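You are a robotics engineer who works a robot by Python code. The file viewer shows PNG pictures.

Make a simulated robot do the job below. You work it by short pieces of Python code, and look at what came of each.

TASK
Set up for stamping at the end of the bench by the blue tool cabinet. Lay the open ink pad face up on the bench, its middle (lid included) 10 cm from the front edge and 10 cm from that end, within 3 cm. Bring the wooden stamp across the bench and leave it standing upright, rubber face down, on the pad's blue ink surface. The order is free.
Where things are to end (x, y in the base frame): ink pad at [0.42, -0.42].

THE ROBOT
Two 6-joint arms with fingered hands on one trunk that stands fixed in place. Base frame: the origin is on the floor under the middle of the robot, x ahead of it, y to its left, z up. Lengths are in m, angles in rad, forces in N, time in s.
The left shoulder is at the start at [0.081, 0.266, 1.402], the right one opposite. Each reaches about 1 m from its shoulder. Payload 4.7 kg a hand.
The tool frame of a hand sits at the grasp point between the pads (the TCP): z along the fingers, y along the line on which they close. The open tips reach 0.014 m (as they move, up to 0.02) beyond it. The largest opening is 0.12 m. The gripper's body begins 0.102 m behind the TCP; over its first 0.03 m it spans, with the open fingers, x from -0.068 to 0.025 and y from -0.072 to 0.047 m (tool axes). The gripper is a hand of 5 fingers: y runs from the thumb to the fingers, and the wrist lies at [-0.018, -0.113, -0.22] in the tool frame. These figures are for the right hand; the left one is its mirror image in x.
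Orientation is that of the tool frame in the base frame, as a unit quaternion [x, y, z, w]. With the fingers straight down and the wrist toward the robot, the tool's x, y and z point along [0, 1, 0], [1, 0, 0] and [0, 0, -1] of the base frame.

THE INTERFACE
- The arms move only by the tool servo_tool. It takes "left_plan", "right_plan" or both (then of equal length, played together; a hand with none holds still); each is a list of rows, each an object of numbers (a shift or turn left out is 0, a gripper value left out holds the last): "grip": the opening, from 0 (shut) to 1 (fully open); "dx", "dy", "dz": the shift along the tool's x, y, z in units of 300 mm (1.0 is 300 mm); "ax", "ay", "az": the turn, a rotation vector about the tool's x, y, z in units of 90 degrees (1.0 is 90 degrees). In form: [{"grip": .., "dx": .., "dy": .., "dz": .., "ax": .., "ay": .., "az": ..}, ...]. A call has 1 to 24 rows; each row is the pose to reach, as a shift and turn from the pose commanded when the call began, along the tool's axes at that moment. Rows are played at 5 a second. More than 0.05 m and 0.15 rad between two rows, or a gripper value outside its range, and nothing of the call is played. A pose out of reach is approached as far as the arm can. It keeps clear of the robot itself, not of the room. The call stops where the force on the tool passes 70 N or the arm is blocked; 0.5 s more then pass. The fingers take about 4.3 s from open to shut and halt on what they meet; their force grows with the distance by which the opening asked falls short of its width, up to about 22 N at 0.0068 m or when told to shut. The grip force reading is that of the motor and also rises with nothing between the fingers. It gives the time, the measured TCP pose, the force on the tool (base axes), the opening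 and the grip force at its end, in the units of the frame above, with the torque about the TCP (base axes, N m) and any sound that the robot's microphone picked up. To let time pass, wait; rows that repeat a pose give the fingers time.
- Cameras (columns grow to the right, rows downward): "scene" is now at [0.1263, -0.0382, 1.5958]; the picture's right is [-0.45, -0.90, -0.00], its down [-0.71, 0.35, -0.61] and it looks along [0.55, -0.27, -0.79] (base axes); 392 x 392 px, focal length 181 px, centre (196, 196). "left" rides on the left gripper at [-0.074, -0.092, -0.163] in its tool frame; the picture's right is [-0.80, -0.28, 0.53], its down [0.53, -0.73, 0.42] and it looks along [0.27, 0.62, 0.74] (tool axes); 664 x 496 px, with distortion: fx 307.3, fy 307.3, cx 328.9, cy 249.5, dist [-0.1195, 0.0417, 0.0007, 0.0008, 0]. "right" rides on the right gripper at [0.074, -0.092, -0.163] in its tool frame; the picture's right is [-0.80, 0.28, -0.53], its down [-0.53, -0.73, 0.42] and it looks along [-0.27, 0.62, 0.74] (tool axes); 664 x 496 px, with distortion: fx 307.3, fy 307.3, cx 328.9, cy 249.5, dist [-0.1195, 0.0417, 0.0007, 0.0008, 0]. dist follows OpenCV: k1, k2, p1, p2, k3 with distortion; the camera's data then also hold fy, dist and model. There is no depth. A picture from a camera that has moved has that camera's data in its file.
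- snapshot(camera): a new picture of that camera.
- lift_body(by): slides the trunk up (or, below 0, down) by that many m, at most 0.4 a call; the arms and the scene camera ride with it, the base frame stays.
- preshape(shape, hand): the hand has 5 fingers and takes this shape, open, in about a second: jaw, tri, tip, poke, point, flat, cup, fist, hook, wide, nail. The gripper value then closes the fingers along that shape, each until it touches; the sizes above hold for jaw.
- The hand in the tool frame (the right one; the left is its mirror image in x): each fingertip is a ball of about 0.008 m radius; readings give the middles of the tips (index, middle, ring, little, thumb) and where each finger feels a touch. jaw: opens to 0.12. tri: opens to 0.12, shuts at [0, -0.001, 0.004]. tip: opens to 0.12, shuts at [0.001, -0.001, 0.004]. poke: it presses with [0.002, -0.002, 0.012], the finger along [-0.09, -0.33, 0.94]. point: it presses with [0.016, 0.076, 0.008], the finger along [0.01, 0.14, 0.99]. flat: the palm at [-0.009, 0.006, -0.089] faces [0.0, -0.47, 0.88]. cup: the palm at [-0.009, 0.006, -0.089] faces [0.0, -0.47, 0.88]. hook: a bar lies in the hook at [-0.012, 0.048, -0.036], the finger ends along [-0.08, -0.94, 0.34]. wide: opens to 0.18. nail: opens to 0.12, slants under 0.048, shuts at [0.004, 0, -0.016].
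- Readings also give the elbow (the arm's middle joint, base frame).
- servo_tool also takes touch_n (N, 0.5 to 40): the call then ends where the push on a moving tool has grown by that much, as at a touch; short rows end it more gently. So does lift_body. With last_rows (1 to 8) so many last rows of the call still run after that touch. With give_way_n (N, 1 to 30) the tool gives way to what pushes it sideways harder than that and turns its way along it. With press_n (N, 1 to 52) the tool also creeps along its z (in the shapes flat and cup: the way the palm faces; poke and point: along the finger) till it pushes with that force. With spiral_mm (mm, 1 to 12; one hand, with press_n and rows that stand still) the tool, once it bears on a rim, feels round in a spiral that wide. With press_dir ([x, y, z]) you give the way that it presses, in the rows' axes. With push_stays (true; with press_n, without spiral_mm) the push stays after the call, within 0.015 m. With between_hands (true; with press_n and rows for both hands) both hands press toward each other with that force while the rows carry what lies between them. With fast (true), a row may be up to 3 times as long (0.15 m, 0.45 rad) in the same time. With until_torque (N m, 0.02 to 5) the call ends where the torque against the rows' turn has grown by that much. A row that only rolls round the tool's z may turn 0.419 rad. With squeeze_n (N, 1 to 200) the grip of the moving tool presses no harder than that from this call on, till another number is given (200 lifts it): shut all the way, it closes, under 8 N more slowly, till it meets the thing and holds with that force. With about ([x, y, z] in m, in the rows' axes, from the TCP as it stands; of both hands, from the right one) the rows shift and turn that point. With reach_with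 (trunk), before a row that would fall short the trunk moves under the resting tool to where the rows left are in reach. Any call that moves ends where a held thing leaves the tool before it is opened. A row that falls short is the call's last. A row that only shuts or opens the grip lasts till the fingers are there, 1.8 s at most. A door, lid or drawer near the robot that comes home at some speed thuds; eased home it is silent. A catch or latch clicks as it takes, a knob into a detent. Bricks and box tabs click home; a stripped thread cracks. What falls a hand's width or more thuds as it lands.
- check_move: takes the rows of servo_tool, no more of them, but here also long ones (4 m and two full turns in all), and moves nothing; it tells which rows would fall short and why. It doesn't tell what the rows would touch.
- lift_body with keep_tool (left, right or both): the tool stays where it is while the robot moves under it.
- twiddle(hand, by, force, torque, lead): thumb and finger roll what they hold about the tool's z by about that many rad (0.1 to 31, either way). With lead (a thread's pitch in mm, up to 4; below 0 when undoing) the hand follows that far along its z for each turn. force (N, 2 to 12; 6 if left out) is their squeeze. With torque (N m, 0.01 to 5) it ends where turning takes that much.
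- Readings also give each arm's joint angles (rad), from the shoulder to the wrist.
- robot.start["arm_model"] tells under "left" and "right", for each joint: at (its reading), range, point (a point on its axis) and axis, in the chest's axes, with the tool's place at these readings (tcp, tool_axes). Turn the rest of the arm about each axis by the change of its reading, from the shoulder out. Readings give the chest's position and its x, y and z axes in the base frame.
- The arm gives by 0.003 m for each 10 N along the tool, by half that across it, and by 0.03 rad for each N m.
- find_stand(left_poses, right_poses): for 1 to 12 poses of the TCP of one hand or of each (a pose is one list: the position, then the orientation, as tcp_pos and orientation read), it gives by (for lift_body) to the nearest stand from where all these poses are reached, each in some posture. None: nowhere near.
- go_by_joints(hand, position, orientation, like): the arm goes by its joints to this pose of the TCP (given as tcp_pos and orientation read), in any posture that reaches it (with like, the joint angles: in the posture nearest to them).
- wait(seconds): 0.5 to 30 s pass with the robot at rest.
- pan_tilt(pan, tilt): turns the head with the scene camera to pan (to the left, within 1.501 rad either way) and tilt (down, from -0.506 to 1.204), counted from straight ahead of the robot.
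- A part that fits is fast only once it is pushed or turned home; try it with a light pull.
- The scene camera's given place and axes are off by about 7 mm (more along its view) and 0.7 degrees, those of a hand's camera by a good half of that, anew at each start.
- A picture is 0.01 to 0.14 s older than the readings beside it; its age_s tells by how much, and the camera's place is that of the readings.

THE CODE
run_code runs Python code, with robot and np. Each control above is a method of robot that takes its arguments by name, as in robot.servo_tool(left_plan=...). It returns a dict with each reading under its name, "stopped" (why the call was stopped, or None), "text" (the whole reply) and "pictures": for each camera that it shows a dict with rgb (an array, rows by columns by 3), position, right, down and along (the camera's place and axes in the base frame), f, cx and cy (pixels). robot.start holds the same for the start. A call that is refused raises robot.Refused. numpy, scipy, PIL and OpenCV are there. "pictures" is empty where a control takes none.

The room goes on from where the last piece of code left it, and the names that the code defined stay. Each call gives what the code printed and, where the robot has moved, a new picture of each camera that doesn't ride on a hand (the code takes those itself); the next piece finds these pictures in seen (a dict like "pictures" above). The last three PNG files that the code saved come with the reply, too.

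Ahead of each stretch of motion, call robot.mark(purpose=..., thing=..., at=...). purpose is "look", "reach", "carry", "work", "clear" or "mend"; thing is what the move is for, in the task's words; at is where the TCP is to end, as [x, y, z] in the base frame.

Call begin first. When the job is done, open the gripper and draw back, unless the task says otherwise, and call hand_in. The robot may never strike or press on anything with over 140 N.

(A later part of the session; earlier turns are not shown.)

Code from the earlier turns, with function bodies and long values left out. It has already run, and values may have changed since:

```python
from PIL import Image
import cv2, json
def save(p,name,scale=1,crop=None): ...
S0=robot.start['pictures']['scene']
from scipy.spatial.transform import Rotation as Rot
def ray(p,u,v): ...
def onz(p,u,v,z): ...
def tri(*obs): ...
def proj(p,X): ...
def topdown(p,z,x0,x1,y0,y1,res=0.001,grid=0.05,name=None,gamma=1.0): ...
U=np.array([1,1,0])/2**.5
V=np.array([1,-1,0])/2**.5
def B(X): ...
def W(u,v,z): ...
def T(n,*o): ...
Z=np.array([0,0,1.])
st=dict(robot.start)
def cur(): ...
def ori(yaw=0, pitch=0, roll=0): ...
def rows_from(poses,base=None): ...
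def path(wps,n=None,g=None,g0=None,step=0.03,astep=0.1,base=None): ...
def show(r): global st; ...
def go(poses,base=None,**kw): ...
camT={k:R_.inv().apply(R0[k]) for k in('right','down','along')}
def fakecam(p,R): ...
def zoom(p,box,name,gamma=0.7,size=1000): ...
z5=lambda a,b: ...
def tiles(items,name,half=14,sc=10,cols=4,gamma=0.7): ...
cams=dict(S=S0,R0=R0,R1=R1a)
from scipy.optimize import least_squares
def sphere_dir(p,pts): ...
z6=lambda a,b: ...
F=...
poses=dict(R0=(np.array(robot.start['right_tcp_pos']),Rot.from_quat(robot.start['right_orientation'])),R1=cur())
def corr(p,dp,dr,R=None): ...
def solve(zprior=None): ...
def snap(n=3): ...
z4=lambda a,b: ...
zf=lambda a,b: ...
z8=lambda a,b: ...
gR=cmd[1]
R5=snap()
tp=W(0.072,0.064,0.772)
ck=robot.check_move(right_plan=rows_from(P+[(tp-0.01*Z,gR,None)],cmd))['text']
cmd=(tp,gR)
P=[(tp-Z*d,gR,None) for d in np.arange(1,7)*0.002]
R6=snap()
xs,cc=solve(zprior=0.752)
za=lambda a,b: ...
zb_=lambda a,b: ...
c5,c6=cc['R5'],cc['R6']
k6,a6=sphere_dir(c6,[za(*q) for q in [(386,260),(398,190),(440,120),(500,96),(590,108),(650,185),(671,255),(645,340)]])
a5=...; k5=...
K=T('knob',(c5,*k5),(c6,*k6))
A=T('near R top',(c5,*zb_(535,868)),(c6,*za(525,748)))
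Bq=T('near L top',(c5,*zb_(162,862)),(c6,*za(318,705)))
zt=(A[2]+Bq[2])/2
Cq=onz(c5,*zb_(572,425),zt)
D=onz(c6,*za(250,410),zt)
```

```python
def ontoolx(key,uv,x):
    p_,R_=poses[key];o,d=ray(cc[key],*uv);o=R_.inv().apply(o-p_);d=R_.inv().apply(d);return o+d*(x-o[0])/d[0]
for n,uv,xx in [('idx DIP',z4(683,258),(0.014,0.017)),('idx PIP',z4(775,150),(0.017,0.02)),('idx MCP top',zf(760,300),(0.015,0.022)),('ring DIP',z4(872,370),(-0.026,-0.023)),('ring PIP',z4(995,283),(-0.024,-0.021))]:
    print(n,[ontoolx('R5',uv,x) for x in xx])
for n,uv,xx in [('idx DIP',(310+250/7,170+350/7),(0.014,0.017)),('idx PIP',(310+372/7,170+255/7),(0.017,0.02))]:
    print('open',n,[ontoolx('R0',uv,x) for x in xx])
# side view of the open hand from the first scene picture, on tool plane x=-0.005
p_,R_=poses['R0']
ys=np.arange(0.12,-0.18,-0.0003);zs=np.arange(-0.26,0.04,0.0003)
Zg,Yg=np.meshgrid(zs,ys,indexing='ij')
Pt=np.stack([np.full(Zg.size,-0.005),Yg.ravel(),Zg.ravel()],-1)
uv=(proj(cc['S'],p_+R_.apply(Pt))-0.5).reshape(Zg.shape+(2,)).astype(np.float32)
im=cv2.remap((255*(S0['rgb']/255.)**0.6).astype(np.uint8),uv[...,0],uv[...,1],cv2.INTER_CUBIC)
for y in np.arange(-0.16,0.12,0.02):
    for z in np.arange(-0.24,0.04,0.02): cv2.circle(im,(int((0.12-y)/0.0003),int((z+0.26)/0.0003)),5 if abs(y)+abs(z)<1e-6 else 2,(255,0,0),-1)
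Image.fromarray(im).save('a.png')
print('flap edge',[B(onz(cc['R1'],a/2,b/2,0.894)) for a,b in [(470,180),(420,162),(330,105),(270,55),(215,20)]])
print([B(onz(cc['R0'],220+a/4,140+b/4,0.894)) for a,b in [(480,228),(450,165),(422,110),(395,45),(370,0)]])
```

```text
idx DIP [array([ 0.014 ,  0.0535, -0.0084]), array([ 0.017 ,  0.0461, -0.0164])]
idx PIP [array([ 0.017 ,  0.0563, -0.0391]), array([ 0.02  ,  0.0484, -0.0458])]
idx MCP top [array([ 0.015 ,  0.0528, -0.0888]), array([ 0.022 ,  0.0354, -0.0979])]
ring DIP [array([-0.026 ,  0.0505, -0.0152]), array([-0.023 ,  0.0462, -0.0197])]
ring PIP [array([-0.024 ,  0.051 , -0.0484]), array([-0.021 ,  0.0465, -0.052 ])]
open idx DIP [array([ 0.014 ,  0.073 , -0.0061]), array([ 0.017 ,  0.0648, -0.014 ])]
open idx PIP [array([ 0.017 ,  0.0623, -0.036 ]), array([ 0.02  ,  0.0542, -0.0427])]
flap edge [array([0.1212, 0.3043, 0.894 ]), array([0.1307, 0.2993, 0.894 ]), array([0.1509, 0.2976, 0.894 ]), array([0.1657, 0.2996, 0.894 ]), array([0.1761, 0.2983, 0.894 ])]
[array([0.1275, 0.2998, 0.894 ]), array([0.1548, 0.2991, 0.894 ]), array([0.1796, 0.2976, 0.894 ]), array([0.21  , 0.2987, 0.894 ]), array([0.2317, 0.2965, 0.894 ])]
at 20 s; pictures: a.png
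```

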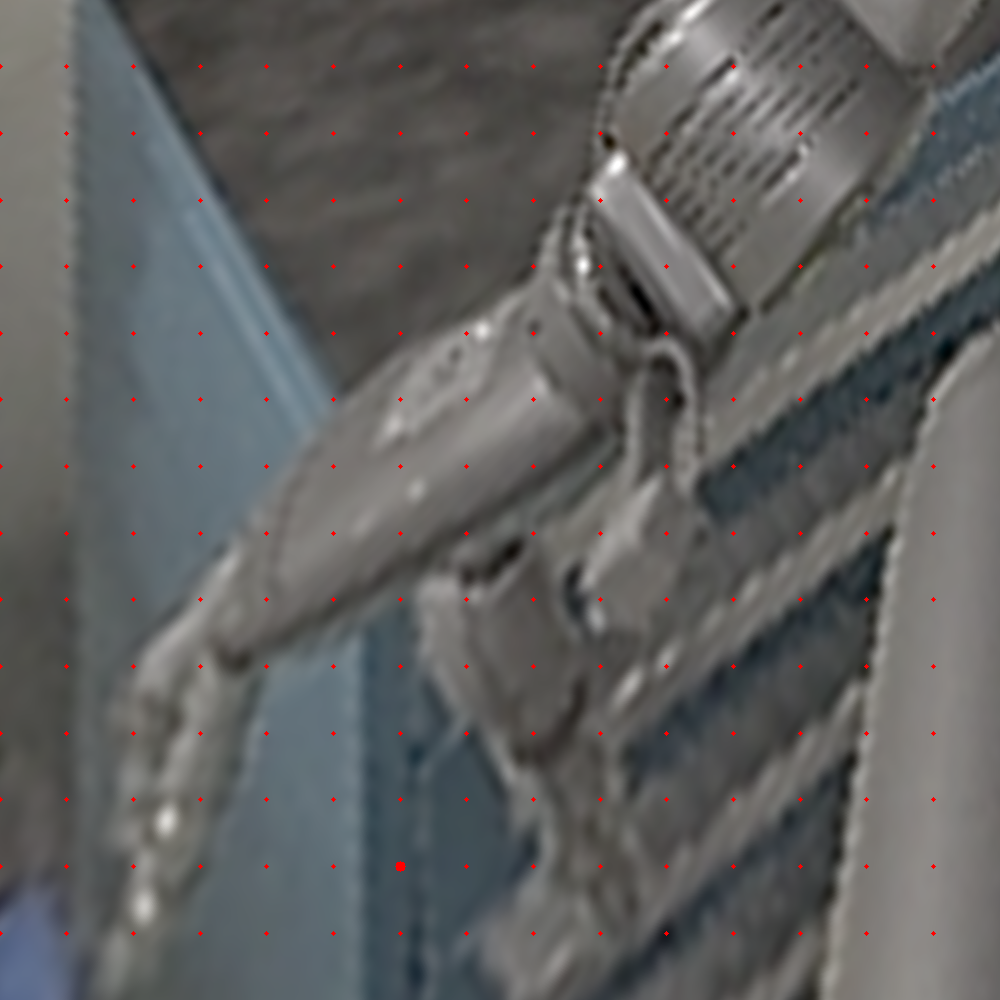

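```python
def handpts(yt=0.04):
    S=[]
    def cap(a,b,r):
        for t in np.linspace(0,1,8):S.append(np.r_[np.array(a)*(1-t)+np.array(b)*t,r])
    for x,xm,yp,zt in[(0.007,0.014,0.052,0.005),(-0.013,-0.009,0.062,0.005),(-0.033,-0.032,0.055,0),(-0.051,-0.055,0.048,-0.014)]:
        cap([x,yt,zt],[(x+xm)/2,yp,-0.045],0.0095);cap([(x+xm)/2,yp,-0.045],[xm,0.036,-0.088],0.012);cap([xm,0.036,-0.088],[xm*0.7-0.005,-0.05,-0.15],0.018)
    cap([0,-yt,0.004],[0,-0.05,-0.04],0.012);cap([0,-0.05,-0.04],[0.005,-0.035,-0.11],0.019)
    cap([-0.018,-0.07,-0.165],[-0.018,-0.113,-0.22],0.04);cap([0.074,-0.092,-0.163],[0.078,-0.1,-0.175],0.022)
    return np.array(S)
Ks=np.array([0.6226,-0.4705,0.809])
fl=np.array([W(u,0.297+t*0.1,0.889+t*0.025) for u in np.linspace(0.118,0.45,80) for t in np.linspace(0,1,25)])
def clear(p,R):
    H=handpts();X=p+R.apply(H[:,:3])
    return (np.linalg.norm(X[:,None]-fl[None],axis=2).min(1)-H[:,3]).min(),(X[:,2]-H[:,3]).min()
Pl=W(0.100,0.067,0.82)
for o in [(0,35,0),(0,50,0),(-30,25,20),(-40,20,25),(-45,20,30),(-55,15,25),(-55,15,30),(-60,10,35),(-70,10,25),(-80,10,25)]:
    R=ori(*o);R2_=ori(o[0]+55,*o[1:])
    t=robot.check_move(right_plan=rows_from(path([(W(0.1,0.1,0.83),ori(o[0]*0.3,o[1]*.3,o[2]*.3)),(Ks,R),(Ks+0.03*Z-0.03*V,R),(Pl+0.02*Z,R2_),(Pl,R2_)],n=24)))['text']
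    print(o,np.round(clear(Ks,R),3),t.split('\n')[0][:200])
```

```text
(0, 35, 0) [-0.005  0.771] every row is in reach
(0, 50, 0) [0.007 0.764] right hand would fall short: row 19, 20, 21, 22, 23, 24 (row 19: joint 6 at its end (1 is at the shoulder); short by 0.015 m and 0.087 rad; another posture of the arm reaches the last pose; with reach
(-30, 25, 20) [0.002 0.777] every row is in reach
(-40, 20, 25) [0.005 0.78 ] every row is in reach
(-45, 20, 30) [0.01 0.78] every row is in reach
(-55, 15, 25) [0.01  0.783] every row is in reach
(-55, 15, 30) [0.014 0.783] every row is in reach
(-60, 10, 35) [0.02  0.787] every row is in reach
(-70, 10, 25) [0.017 0.786] every row is in reach
(-80, 10, 25) [0.023 0.786] every row is in reach
at 20 s; pictures: scene
```

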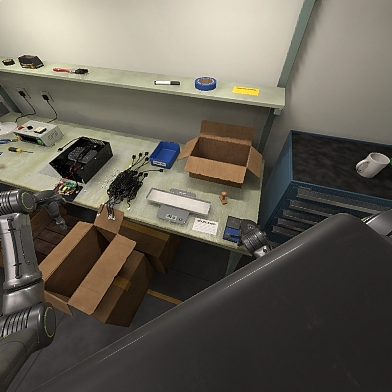

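```python
AM=robot.start['arm_model']['right']
def fk(q):
    p=np.array(AM['tcp']);R=Rot.from_matrix(np.array(AM['tool_axes']).T)
    for i in range(6,-1,-1):
        Q=Rot.from_rotvec(np.array(AM['axis'][i])*(q[i]-AM['at'][i]));c=np.array(AM['point'][i]);p=c+Q.apply(p-c);R=Q*R
    Cx=Rot.from_matrix(np.array(st['chest axes']).T)
    return np.array(st['chest position'])+Cx.apply(p),Cx*R
def ik(p,R,q0):
    def f(q):
        a,b=fk(q);return np.r_[(a-p)*3,(b*R.inv()).as_rotvec(),q[2]]
    s=least_squares(f,q0);return s.x,s.cost
def iks(P):
    q=np.array(st['right_joint angles'])
    for p,R,g in P:
        q,c=ik(p,R,q);print(np.round(B(p),3),np.round(q,2),round(c,5),np.round(clear(p,R),3))
sR=ori(-60,10,33)
off=np.array([-0.002,-0.0005,0.003])   # knob middle in the tool frame
G=Ks-sR.apply(off)
pre=G-sR.apply([0,0,0.05])
cmd=(W(0.072,0.064,0.7645),gR)
print(B(cur()[0]))
P=path([(W(0.072,0.064,0.79),gR),(W(0.115,0.14,0.845),ori(-25,6,18)),(pre,sR)],base=cmd,step=0.022,astep=0.085)
iks(P+[(G,sR,None)]+path([(G+0.035*Z-0.02*V,sR),(Pl+0.02*Z,ori(-5,10,33))],base=(G,sR),n=8))
print(len(P),robot.check_move(right_plan=rows_from(P,cmd))['text'])
```

```text
[0.0709 0.0631 0.7676]
[0.072 0.064 0.772] [-0.36  0.17  0.    1.99 -0.28 -1.1   0.87] 0.0 [0.184 0.754]
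[0.072 0.064 0.783] [-0.36  0.18  0.    2.02 -0.27 -1.13  0.87] 0.0 [0.181 0.765]
[0.072 0.064 0.793] [-0.36  0.18  0.    2.05 -0.27 -1.16  0.88] 0.0 [0.178 0.775]
[0.074 0.068 0.804] [-0.36  0.18 -0.    2.07 -0.29 -1.18  0.94] 0.0 [0.175 0.785]
[0.079 0.077 0.815] [-0.34  0.18  0.    2.09 -0.32 -1.21  1.01] 0.0 [0.166 0.796]
[0.087 0.092 0.826] [-0.31  0.19  0.    2.09 -0.34 -1.24  1.09] 0.0 [0.152 0.806]
[0.096 0.11  0.835] [-0.27  0.19  0.    2.08 -0.37 -1.28  1.18] 0.0 [0.135 0.815]
[0.107 0.128 0.842] [-0.22  0.2  -0.    2.05 -0.4  -1.31  1.27] 0.0 [0.118 0.822]
[0.118 0.144 0.846] [-0.18  0.19  0.    2.02 -0.44 -1.32  1.36] 0.0 [0.104 0.825]
[0.128 0.159 0.848] [-0.14  0.16  0.    1.97 -0.52 -1.34  1.45] 0.0 [0.093 0.827]
[0.139 0.174 0.85 ] [-0.09  0.14  0.    1.92 -0.59 -1.35  1.53] 0.0 [0.08  0.828]
[0.15  0.188 0.851] [-0.04  0.12 -0.    1.87 -0.66 -1.37  1.62] 0.0 [0.068 0.829]
[0.161 0.202 0.852] [ 0.    0.11 -0.    1.81 -0.71 -1.39  1.71] 0.0 [0.057 0.83 ]
[0.171 0.214 0.853] [ 0.05  0.1  -0.    1.75 -0.76 -1.41  1.79] 0.0 [0.047 0.831]
[0.18  0.225 0.854] [ 0.09  0.09  0.    1.69 -0.8  -1.43  1.86] 0.0 [0.039 0.831]
[0.187 0.235 0.854] [ 0.13  0.09 -0.    1.64 -0.83 -1.45  1.92] 0.0 [0.032 0.832]
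[0.193 0.241 0.854] [ 0.16  0.09  0.    1.6  -0.85 -1.46  1.97] 0.0 [0.027 0.832]
[0.197 0.246 0.854] [ 0.17  0.08 -0.    1.57 -0.86 -1.47  2.  ] 0.0 [0.024 0.832]
[0.205 0.273 0.813] [ 0.23  0.11  0.    1.36 -0.85 -1.38  2.12] 0.0 [0.016 0.79 ]
[0.205 0.263 0.836] [ 0.21  0.1   0.    1.46 -0.85 -1.43  2.06] 0.0 [0.014 0.814]
[0.202 0.243 0.848] [ 0.15  0.08 -0.    1.58 -0.85 -1.41  1.97] 0.0 [0.026 0.825]
[0.194 0.216 0.848] [ 0.04  0.07 -0.    1.71 -0.8  -1.28  1.83] 0.0 [0.047 0.825]
[0.179 0.183 0.847] [-0.1   0.08 -0.    1.85 -0.69 -1.13  1.68] 0.0 [0.074 0.825]
[0.159 0.146 0.846] [-0.23  0.11  0.    1.95 -0.55 -0.98  1.52] 0.0 [0.104 0.824]
[0.136 0.111 0.844] [-0.35  0.16 -0.    2.02 -0.38 -0.84  1.38] 0.0 [0.133 0.822]
[0.114 0.083 0.842] [-0.45  0.22  0.    2.06 -0.24 -0.72  1.27] 0.0 [0.159 0.819]
[0.1   0.067 0.84 ] [-0.5   0.25  0.    2.07 -0.15 -0.65  1.21] 0.0 [0.174 0.818]
18 every row is in reach
right fingertips at the last pose, as now bent (base frame): [[0.597, -0.499, 0.86], [0.579, -0.497, 0.85], [0.563, -0.486, 0.842], [0.54, -0.483, 0.845], [0.613, -0.416, 0.843]]
at 20 s; pictures: scene
```

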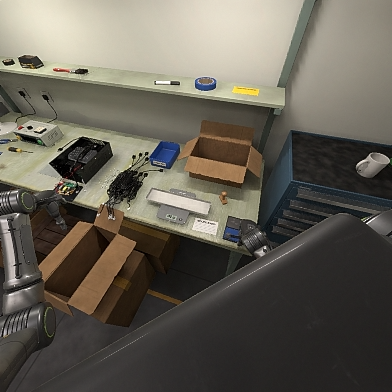

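```python
robot.mark(purpose='clear',thing='ink pad',at=[float(x) for x in W(0.072,0.064,0.792)])
P=[(cmd[0],gR,0.68)]+[(cmd[0]+Z*d,gR,0.70) for d in (0.004,0.014,0.028)]
r=go(P,base=cmd);cmd=(cmd[0]+Z*0.028,gR)
pre=G-sR.apply([0.018,0,0.045])
P=path([(W(0.11,0.135,0.832),ori(-25,6,17)),(pre,sR)],base=cmd,step=0.022,astep=0.09,g=0.54,g0=0.70)
robot.mark(purpose='reach',thing='wooden stamp',at=[float(x) for x in G])
r=go(P,base=cmd);cmd=(pre,sR)
print(B(pre),(cur()[1]*sR.inv()).as_rotvec())
R7=snap();poses['R7']=cur();cams['R7']=R7
def cal(key): return corr(cams[key],xs[6:9],xs[9:12],poses[key][1])
c7=cal('R7')
im=cv2.resize((255*(R7['rgb']/255.)**0.7).astype(np.uint8),None,fx=2,fy=2,interpolation=cv2.INTER_CUBIC)
uv=proj(c7,Ks)[0];d=np.linalg.norm(Ks-c7['position']);cv2.circle(im,(int(uv[0]*2),int(uv[1]*2)),int(2*307*0.0163/d),(255,0,0),1)
Image.fromarray(im).save('r.png')
```

```text
stopped None t 22.0 tcpB [0.0717 0.0635 0.7953] F [0.6, -0.1, 0.2] T [0.04, -0.01, -0.01] gap 0.0835 gf 0.1
{'right_tcp_pos': [0.3806, -0.4162, 0.7953], 'right_orientation': [0.923, 0.383, 0.035, 0.004], 'right_shape': 'jaw', 'right_fingertips': [[0.0075, 0.0496, 0.0056], [-0.0134, 0.0498, 0.0049], [-0.0334, 0.0507, 0.0004], [-0.0509, 0.0514, -0.0155], [0.0004, -0.051, 0.0027]], 'right_joint angles': [-0.36, 0.19, 0.0, 2.065, -0.253, -1.19, 0.852], 'right_elbow': [-0.0565, -0.3419, 0.9936], "right joints allow a turn about the tool's z of": [1.222, -3.142], 'trunk travel left (down, up)': [-0.876, 0.064], 'chest position': [0.0035, -0.0007, 1.398], 'head pan, tilt': [-0.463, 0.908]}
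stopped None t 25.7 tcpB [0.1894 0.2358 0.8383] F [-0.1, 0.0, -0.3] T [0.0, 0.03, 0.0] gap 0.0664 gf 0.0
{'right_tcp_pos': [0.5857, -0.4548, 0.8383], 'right_orientation': [0.953, -0.099, 0.261, 0.12], 'right_shape': 'jaw', 'right_fingertips': [[0.0072, 0.0408, 0.0045], [-0.0124, 0.0427, 0.005], [-0.0317, 0.0419, -0.0001], [-0.0524, 0.0434, -0.0146], [-0.0007, -0.043, 0.004]], 'right_joint angles': [0.141, 0.07, 0.0, 1.576, -0.874, -1.456, 2.005], 'right_elbow': [0.163, -0.2941, 0.9813], "right joints allow a turn about the tool's z of": [1.047, -4.712], 'trunk travel left (down, up)': [-0.876, 0.064], 'chest position': [0.0058, -0.0003, 1.3986], 'head pan, tilt': [-0.463, 0.908]}
[0.189  0.2363 0.8401] [0.0014 0.0182 0.0005]
at 26 s; pictures: scene, r.png
```

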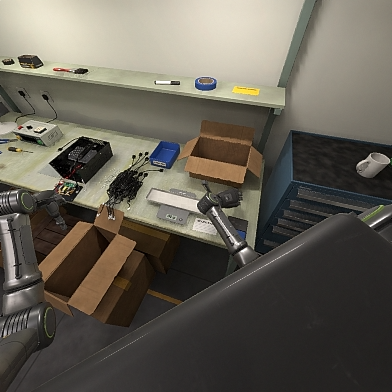

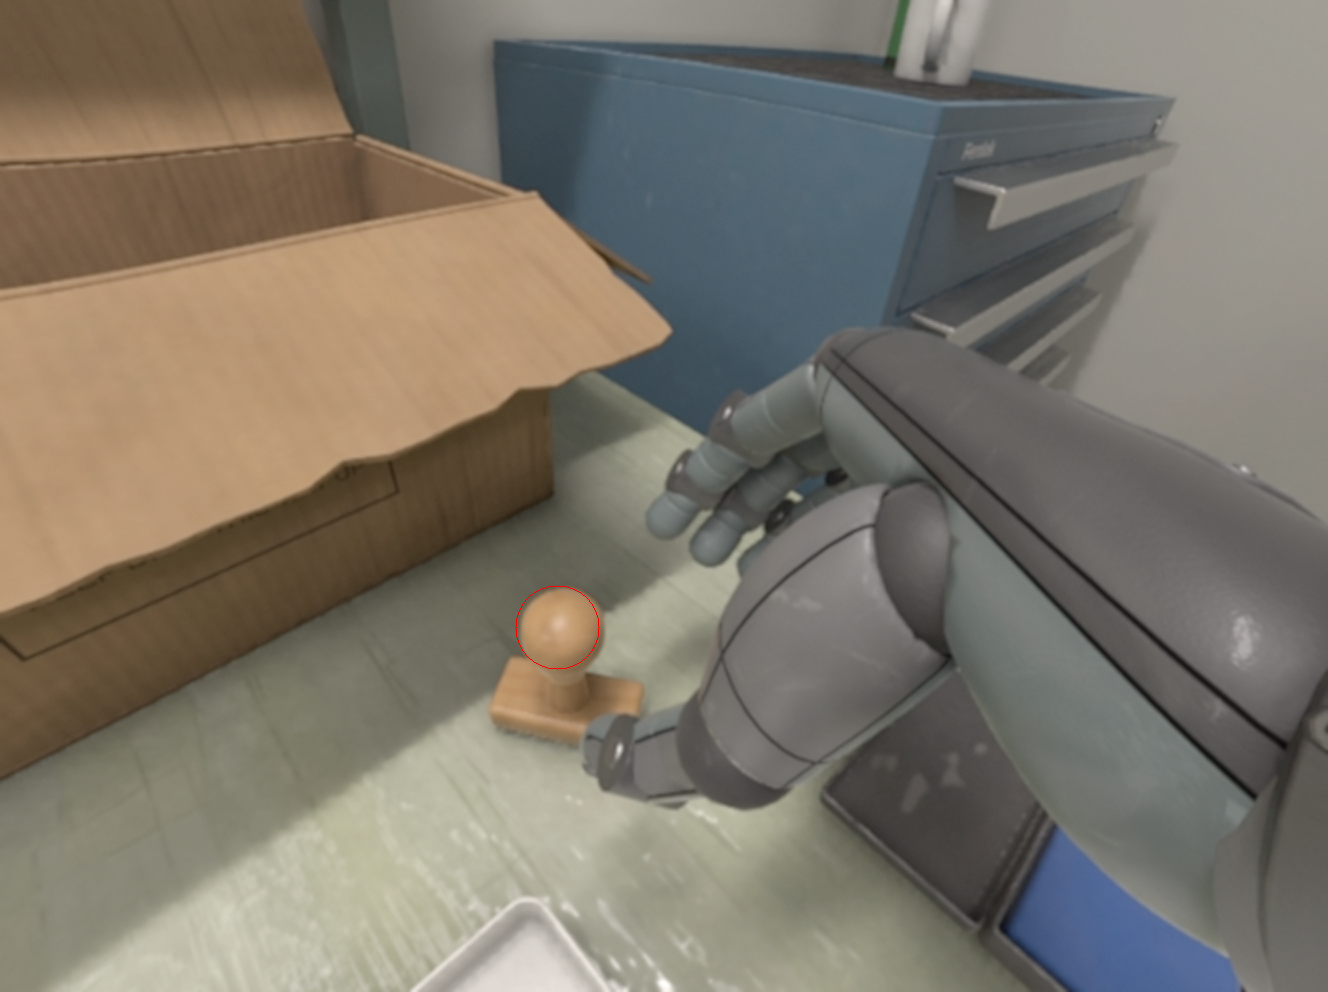

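```python
K=T('knob',(c5,*k5),(c6,*k6),(c7,281,315.3))
Ks=np.array([K[0],K[1],0.810]);G=Ks-sR.apply(off)
P=path([(G,sR)],base=cmd,n=7,g=0.42,g0=0.54)+[(G,sR,0.17)]
robot.mark(purpose='reach',thing='wooden stamp',at=[float(x) for x in G])
r=go(P,base=cmd,squeeze_n=8);cmd=(G,sR)
R8=snap();poses['R8']=cur();cams['R8']=R8
zoom(R8,(0,0,664,496),'r.png',size=1200)
zoom(R8,(230,220,430,420),'r2.png',size=1000)
p_,R_=cur();print('knob in tool',R_.inv().apply(Ks-p_))
```

```text
knob [ 0.6213 -0.4701  0.8083] [0.2038 0.2718 0.8083] [0.0008, 0.0005, 0.0004]
stopped None t 29.0 tcpB [0.2046 0.2705 0.8114] F [0.3, 0.0, 0.1] T [-0.03, -0.01, -0.01] gap 0.0236 gf 6.1
{'right_tcp_pos': [0.6209, -0.4686, 0.8114], 'right_orientation': [0.953, -0.099, 0.261, 0.12], 'right_shape': 'jaw', 'right_fingertips': [[0.007, 0.0192, 0.005], [-0.0132, 0.0202, 0.0041], [-0.0336, 0.0136, 0.0003], [-0.0501, 0.0164, -0.016], [-0.0006, -0.0217, 0.003]], 'right_touch': [[0.0038, 0.0148, 0.0035], [-0.0093, 0.0145, 0.0031], None, None, [0.0003, -0.0134, 0.0019]], 'right_joint angles': [0.223, 0.11, 0.0, 1.384, -0.846, -1.391, 2.1], 'right_elbow': [0.2001, -0.3072, 0.9902], "right joints allow a turn about the tool's z of": [1.047, -1.745], 'trunk travel left (down, up)': [-0.876, 0.064], 'chest position': [0.0058, -0.0005, 1.3987], 'head pan, tilt': [-0.463, 0.908]}
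knob in tool [-0.0002  0.0011  0.0018]
at 29 s; pictures: scene, r.png, r2.png
```

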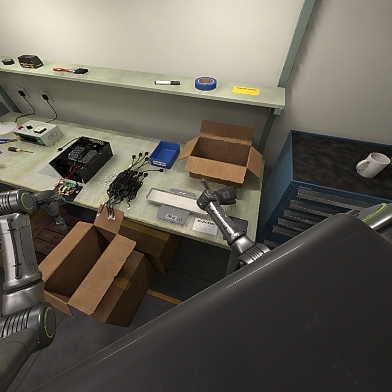

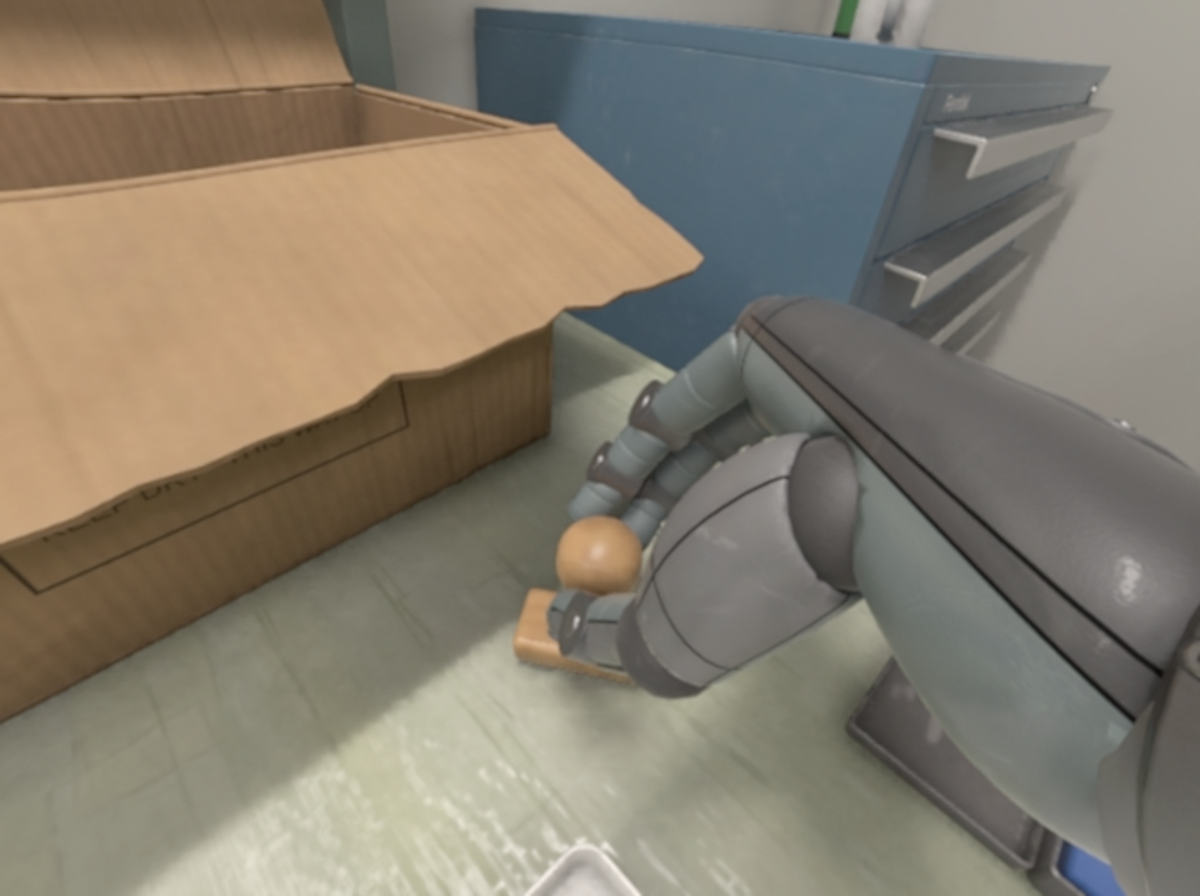

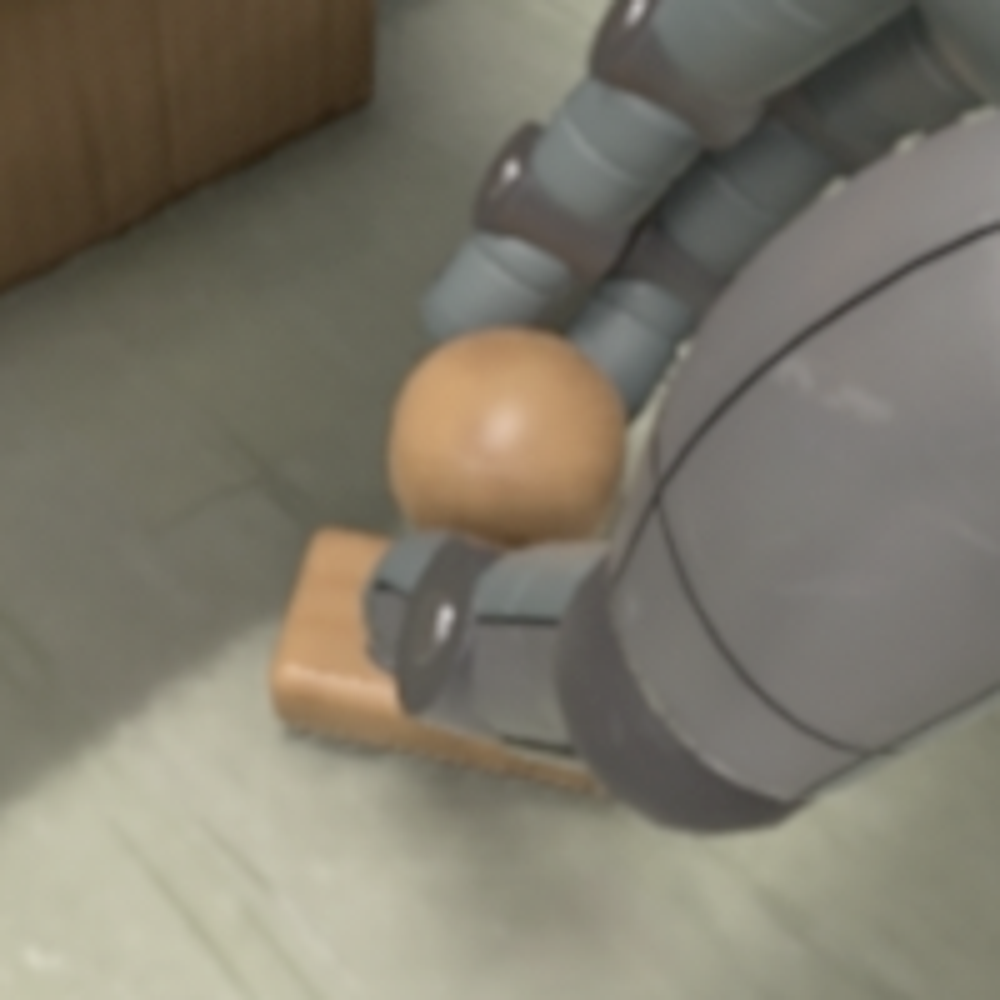

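```python
pg,Rg=cur()
blockT=Rg.inv().apply(np.array([A,Bq,D,Cq])-pg);footT=Rg.inv().apply(np.array([0.6225,-0.4703,0.751])-pg)
def overlay(key,name,box=(200,200,460,460)):
    c=cal(key);p_,R_=poses[key];sc=4
    im=np.array(Image.fromarray((255*(c['rgb']/255.)**0.7).astype(np.uint8)).crop(box).resize(((box[2]-box[0])*sc,(box[3]-box[1])*sc),Image.BICUBIC))
    f=lambda X:((proj(c,np.array(X))-box[:2])*sc).astype(np.int32)
    cv2.polylines(im,[f(p_+R_.apply(blockT))],True,(255,0,0),1)
    cv2.polylines(im,[f([W(.05,.035,.76),W(.15,.035,.76),W(.15,.099,.76),W(.05,.099,.76)])],True,(0,255,0),1)
    Image.fromarray(im).save(name)
overlay('R8','a.png')
pR=Rot.from_rotvec(Z*np.radians(55))*Rg
PP=W(0.100,0.067,0.763)-pR.apply(footT)
P=path([(pg+0.022*Z-0.014*V,Rg),(pg+0.038*Z-0.06*V-0.02*U,Rot.from_rotvec(Z*np.radians(14))*Rg),(PP+0.026*Z+0.02*V+0.01*U,Rot.from_rotvec(Z*np.radians(51))*Rg),(PP+0.012*Z,pR)],base=(pg,Rg),step=0.016,astep=0.07,g=0.13)
ck=robot.check_move(right_plan=rows_from(P,(pg,Rg)))['text'];print(len(P),ck);assert ck.startswith('every row')
robot.mark(purpose='carry',thing='wooden stamp',at=[float(x) for x in PP])
r=go(P,base=(pg,Rg));cmd=(PP+0.012*Z,pR)
R9=snap();poses['R9']=cur();cams['R9']=R9
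zoom(R9,(0,0,664,496),'r.png',size=1200);overlay('R9','r2.png')
p_,R_=cur();print('foot',B(p_+R_.apply(footT)),(R_*pR.inv()).as_rotvec())
```

```text
20 every row is in reach
right fingertips at the last pose, as now bent (base frame): [[0.421, -0.41, 0.839], [0.408, -0.422, 0.83], [0.391, -0.431, 0.821], [0.375, -0.446, 0.825], [0.389, -0.383, 0.83]]
stopped None t 33.5 tcpB [0.0971 0.0684 0.8361] F [-0.4, 0.0, -0.6] T [-0.06, 0.03, 0.05] gap 0.0229 gf 7.9
{'right_tcp_pos': [0.402, -0.4017, 0.8361], 'right_orientation': [0.891, 0.35, 0.289, -0.017], 'right_shape': 'jaw', 'right_fingertips': [[0.0069, 0.0192, 0.005], [-0.0135, 0.0188, 0.0039], [-0.0322, 0.0135, 0.0], [-0.0502, 0.0152, -0.015], [-0.0005, -0.0205, 0.003]], 'right_touch': [[0.0042, 0.0142, 0.0027], [-0.0079, 0.0145, 0.0038], None, None, [-0.0004, -0.0138, 0.0013]], 'right_joint angles': [-0.506, 0.251, 0.0, 2.068, -0.159, -0.658, 1.201], 'right_elbow': [-0.119, -0.3601, 1.0258], "right joints allow a turn about the tool's z of": [1.92, -0.524], 'trunk travel left (down, up)': [-0.876, 0.064], 'chest position': [0.0031, 0.0, 1.3983], 'head pan, tilt': [-0.463, 0.908]}
foot [0.0994 0.0695 0.7757] [ 0.008  -0.0016 -0.0023]
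at 33 s; pictures: scene, a.png, r.png, r2.png
```

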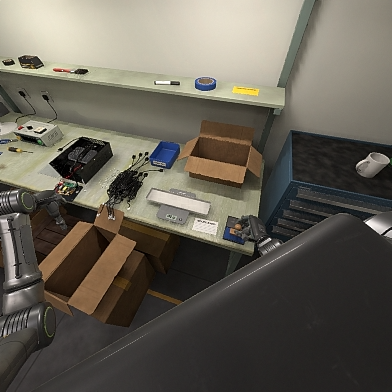

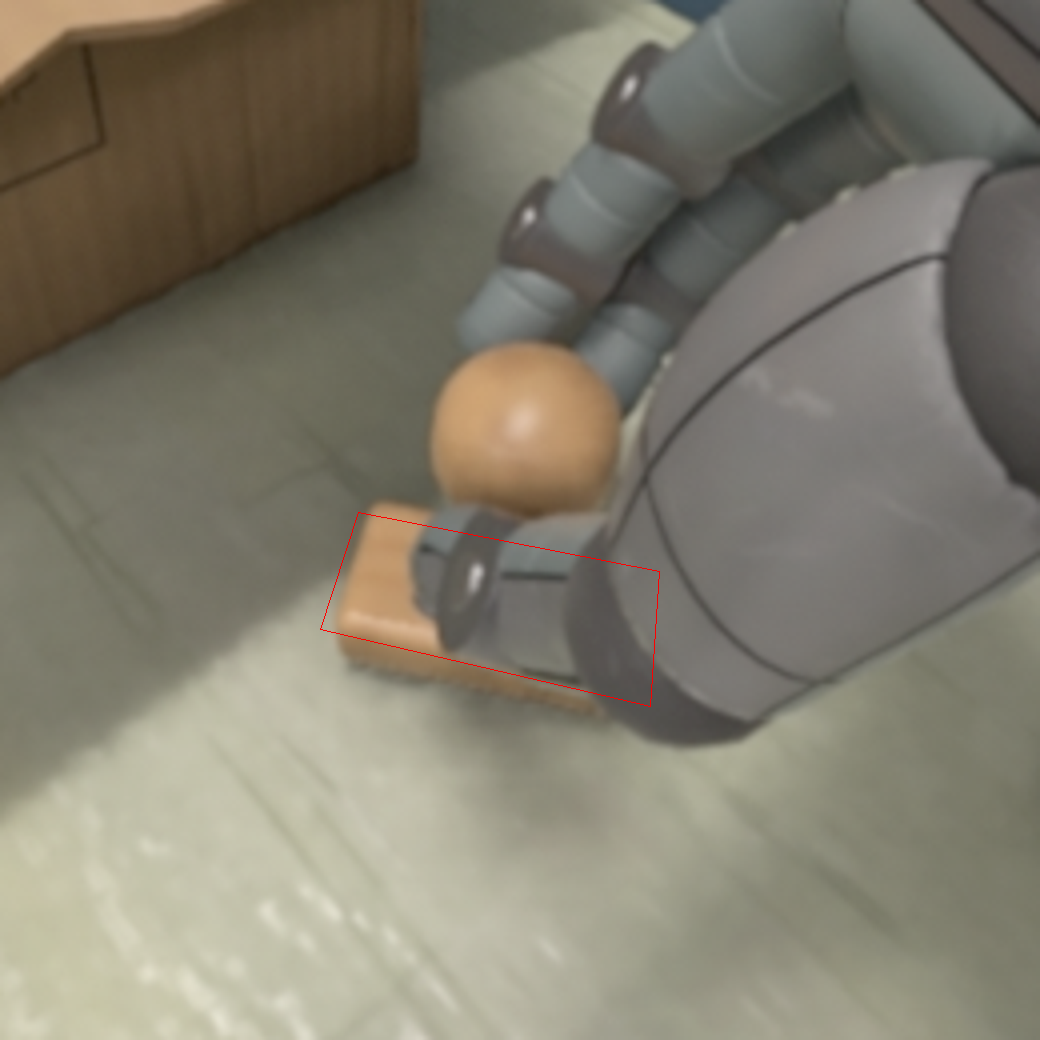

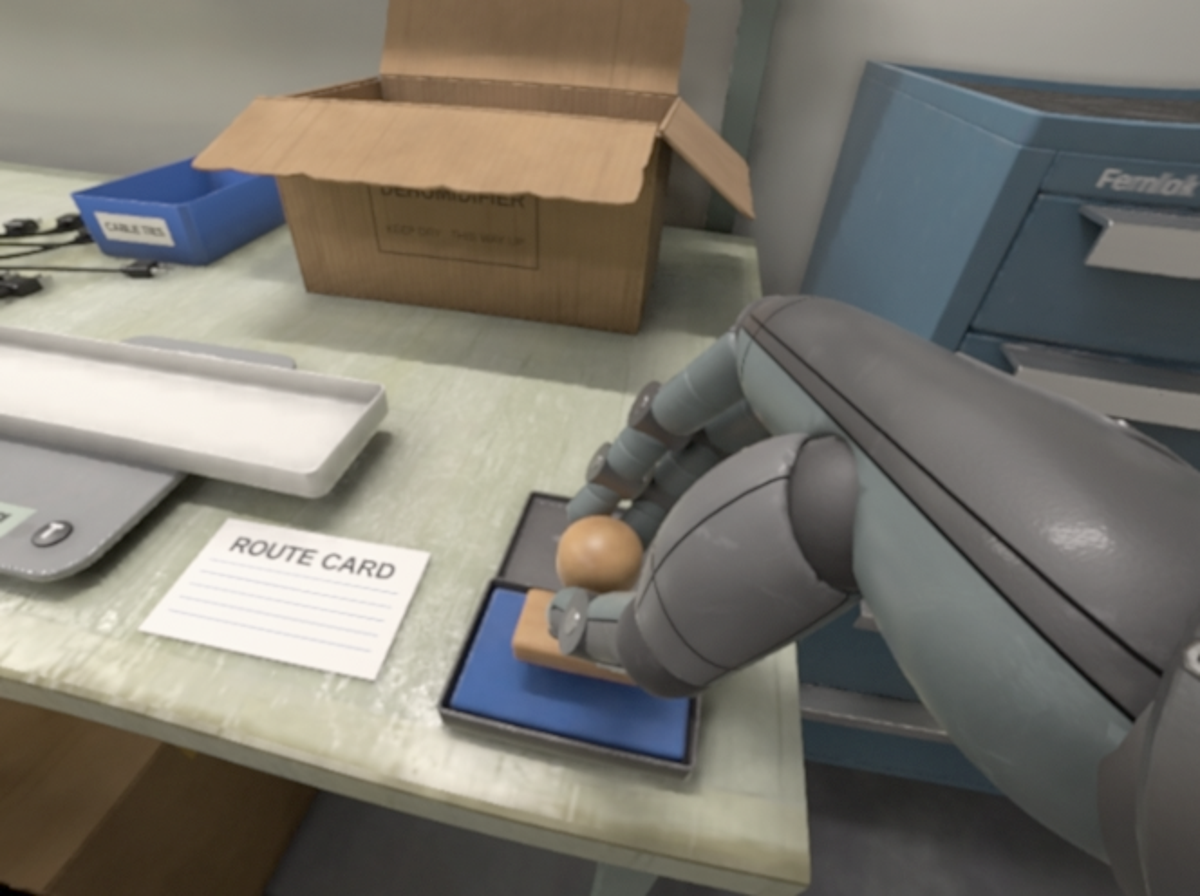

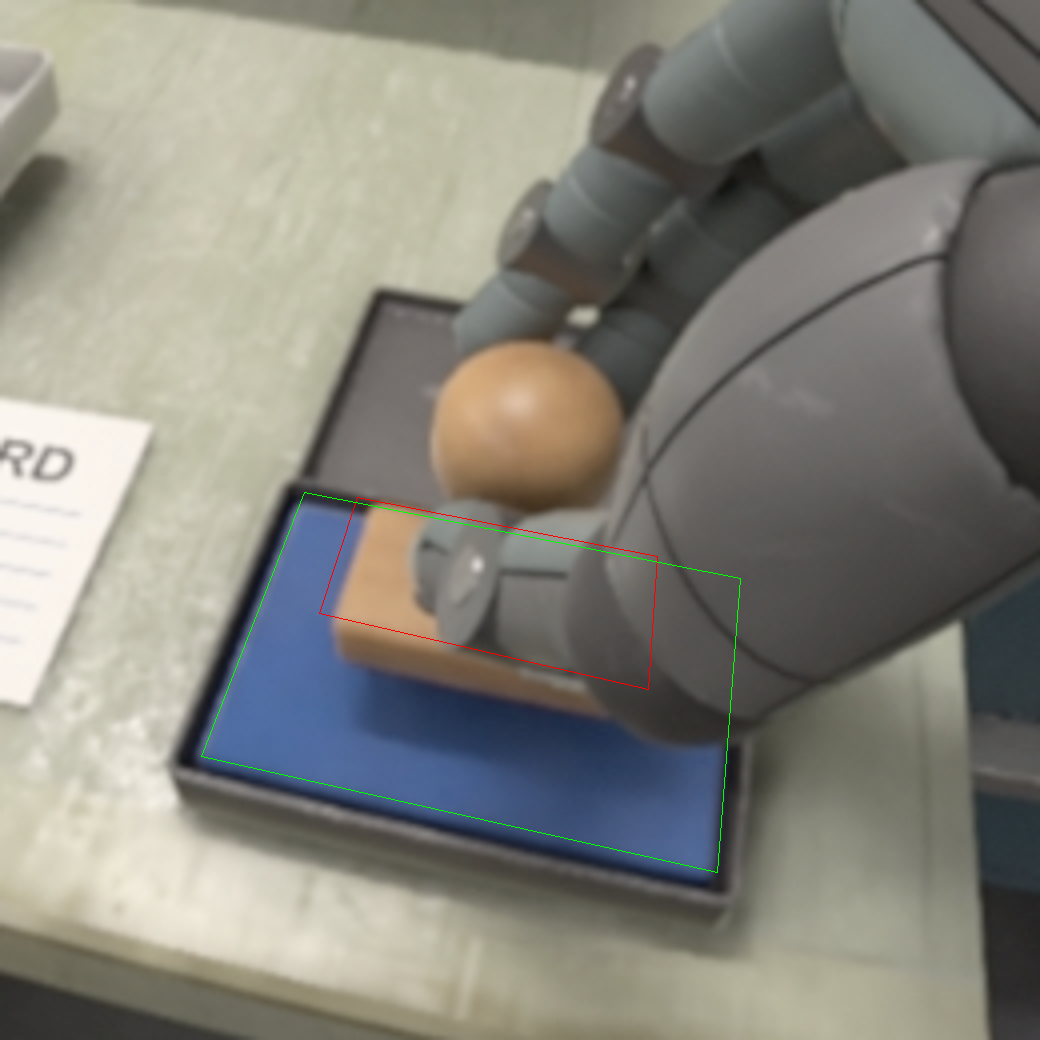

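```python
def tcp_from_cam(c):
    Mw=np.stack([c['right'],c['down'],c['along']],1);Mt=np.stack([camT['right'],camT['down'],camT['along']],1)
    R=Rot.from_matrix(Mw@Mt.T);return c['position']-R.apply(camT['position']),R
p8,R8_=tcp_from_cam(R8);p9,R9_=tcp_from_cam(R9)
print(B(p8),B(p9),'foot',B(p9+R9_.apply(footT)),np.degrees((R9_*R8_.inv()).as_rotvec()))
P=[(cmd[0]-Z*d,pR,None) for d in [0.003,0.006,0.008,0.010,0.0115,0.013,0.0145,0.016,0.0175,0.019]]
robot.mark(purpose='carry',thing='wooden stamp',at=[float(x) for x in PP])
r=go(P,base=cmd,touch_n=2.0)
R10=snap();poses['R10']=tcp_from_cam(R10);cams['R10']=R10
overlay('R10','r2.png')
p_,R_=poses['R10'];print('foot',B(p_+R_.apply(footT)))
```

```text
[0.2068 0.2706 0.8121] [0.0975 0.0647 0.835 ] foot [0.0999 0.0656 0.7746] [ 0.6669 -0.2527 54.9155]
stopped stopped in row 7 (right hand): the force on the tool changed by as much as was asked; the commanded pose now lies on the row's line, as far along as the tool got t 35.5 tcpB [0.0981 0.0661 0.8252] F [-0.7, 0.2, 0.0] T [-0.02, -0.01, -0.03] gap 0.0229 gf 8.2
{'right_tcp_pos': [0.4011, -0.3994, 0.8252], 'right_orientation': [0.891, 0.35, 0.289, -0.017], 'right_shape': 'jaw', 'right_fingertips': [[0.0069, 0.0192, 0.005], [-0.0135, 0.0188, 0.0039], [-0.0322, 0.0135, 0.0], [-0.0502, 0.0152, -0.015], [-0.0005, -0.0205, 0.003]], 'right_touch': [[0.0039, 0.0146, 0.003], [-0.0089, 0.0128, 0.0031], None, None, [-0.0004, -0.0141, 0.0019]], 'right_joint angles': [-0.504, 0.237, 0.0, 2.037, -0.169, -0.627, 1.199], 'right_elbow': [-0.118, -0.3589, 1.0238], "right joints allow a turn about the tool's z of": [1.92, -0.524], 'trunk travel left (down, up)': [-0.876, 0.064], 'chest position': [0.0032, 0.0, 1.3982], 'head pan, tilt': [-0.463, 0.908], 'stopped in row 7 (right hand)': "the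 force on the tool changed by as much as was asked; the commanded pose now lies on the row's line, as far along as the tool got"}
foot [0.1004 0.0652 0.7642]
at 35 s; pictures: scene, r2.png
```

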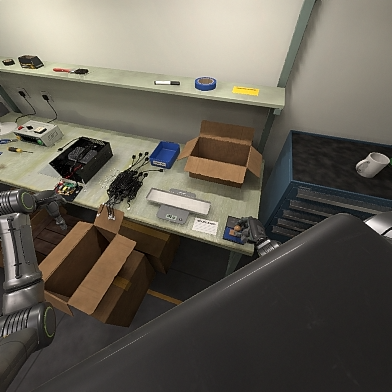

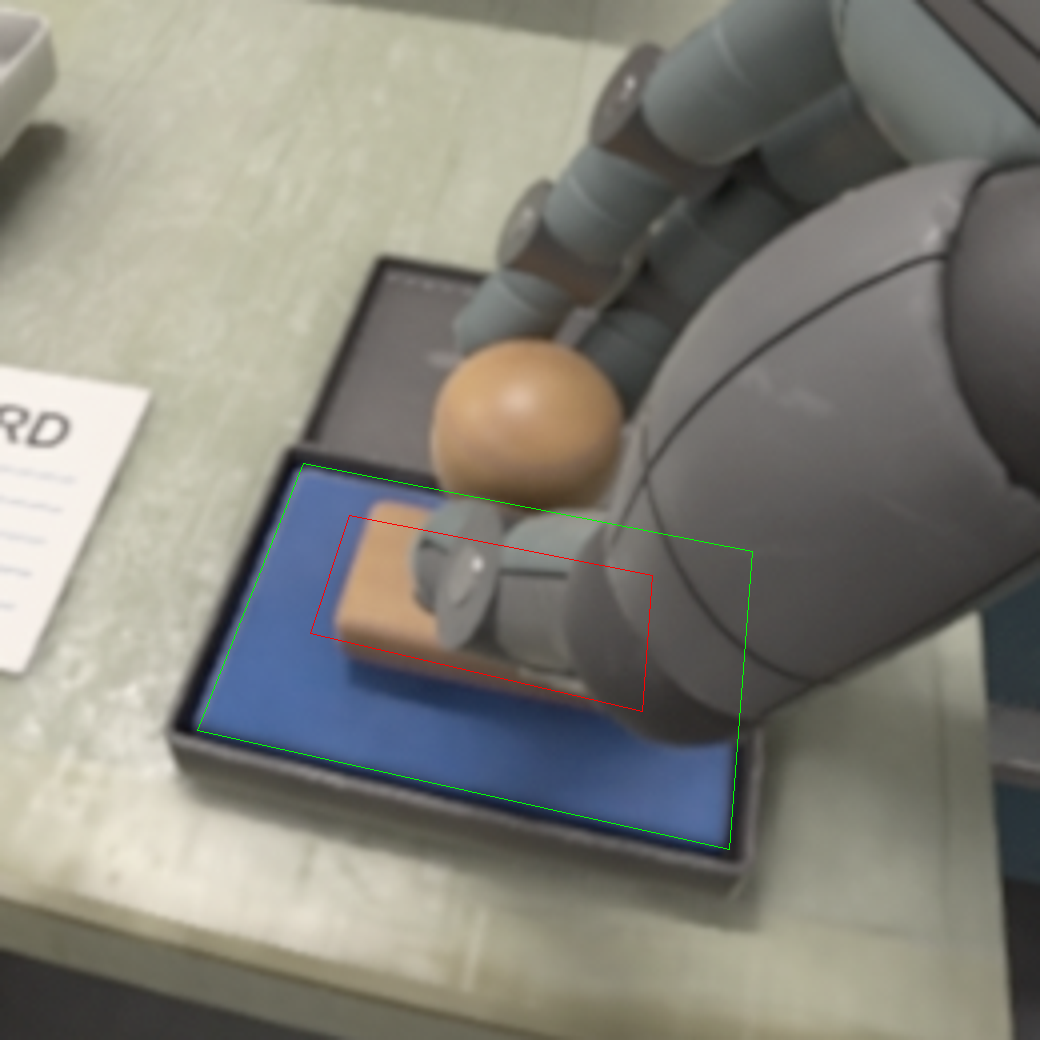

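```python
b=cur()
end=b[0]-b[1].apply([0,0,0.12])+0.02*Z
P=[(b[0],b[1],0.46)]+path([(b[0]-b[1].apply([0,0,0.045]),b[1]),(end,b[1])],base=b,n=9,g=0.7,g0=0.48)
ck=robot.check_move(right_plan=rows_from(P,b))['text'];print(ck);assert ck.startswith('every row')
robot.mark(purpose='clear',thing='wooden stamp',at=[float(x) for x in end])
r=go(P,base=b)
R11=snap();poses['R11']=tcp_from_cam(R11);cams['R11']=R11
zoom(R11,(0,0,664,496),'r.png',size=1200)
zoom(R11,(180,270,360,450),'r2.png',size=900)
S2=robot.snapshot(camera='scene')['pictures']['scene']
Image.fromarray(np.hstack([S0['rgb'][110:270,135:295],S2['rgb'][110:270,135:295]])).resize((1280,640),Image.BICUBIC).save('s.png')
```

```text
every row is in reach
right fingertips at the last pose, as now bent (base frame): [[0.36, -0.436, 0.948], [0.348, -0.449, 0.939], [0.331, -0.457, 0.931], [0.314, -0.473, 0.935], [0.329, -0.411, 0.939]]
stopped None t 39.1 tcpB [0.0357 0.0435 0.9446] F [-0.2, 0.4, -0.9] T [0.0, -0.02, 0.02] gap 0.0847 gf 0.1
{'right_tcp_pos': [0.341, -0.4275, 0.9446], 'right_orientation': [0.891, 0.35, 0.288, -0.019], 'right_shape': 'jaw', 'right_fingertips': [[0.007, 0.0513, 0.0046], [-0.0132, 0.05, 0.0048], [-0.0337, 0.0513, -0.0003], [-0.0501, 0.0526, -0.0157], [0.0005, -0.0508, 0.0041]], 'right_joint angles': [-0.67, 0.511, 0.0, 2.405, -0.115, -0.852, 1.412], 'right_elbow': [-0.1768, -0.4529, 1.0977], "right joints allow a turn about the tool's z of": [1.222, -0.698], 'trunk travel left (down, up)': [-0.876, 0.064], 'chest position': [0.0027, -0.0004, 1.3983], 'head pan, tilt': [-0.463, 0.908]}
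at 39 s; pictures: scene, r.png, r2.png, s.png
```

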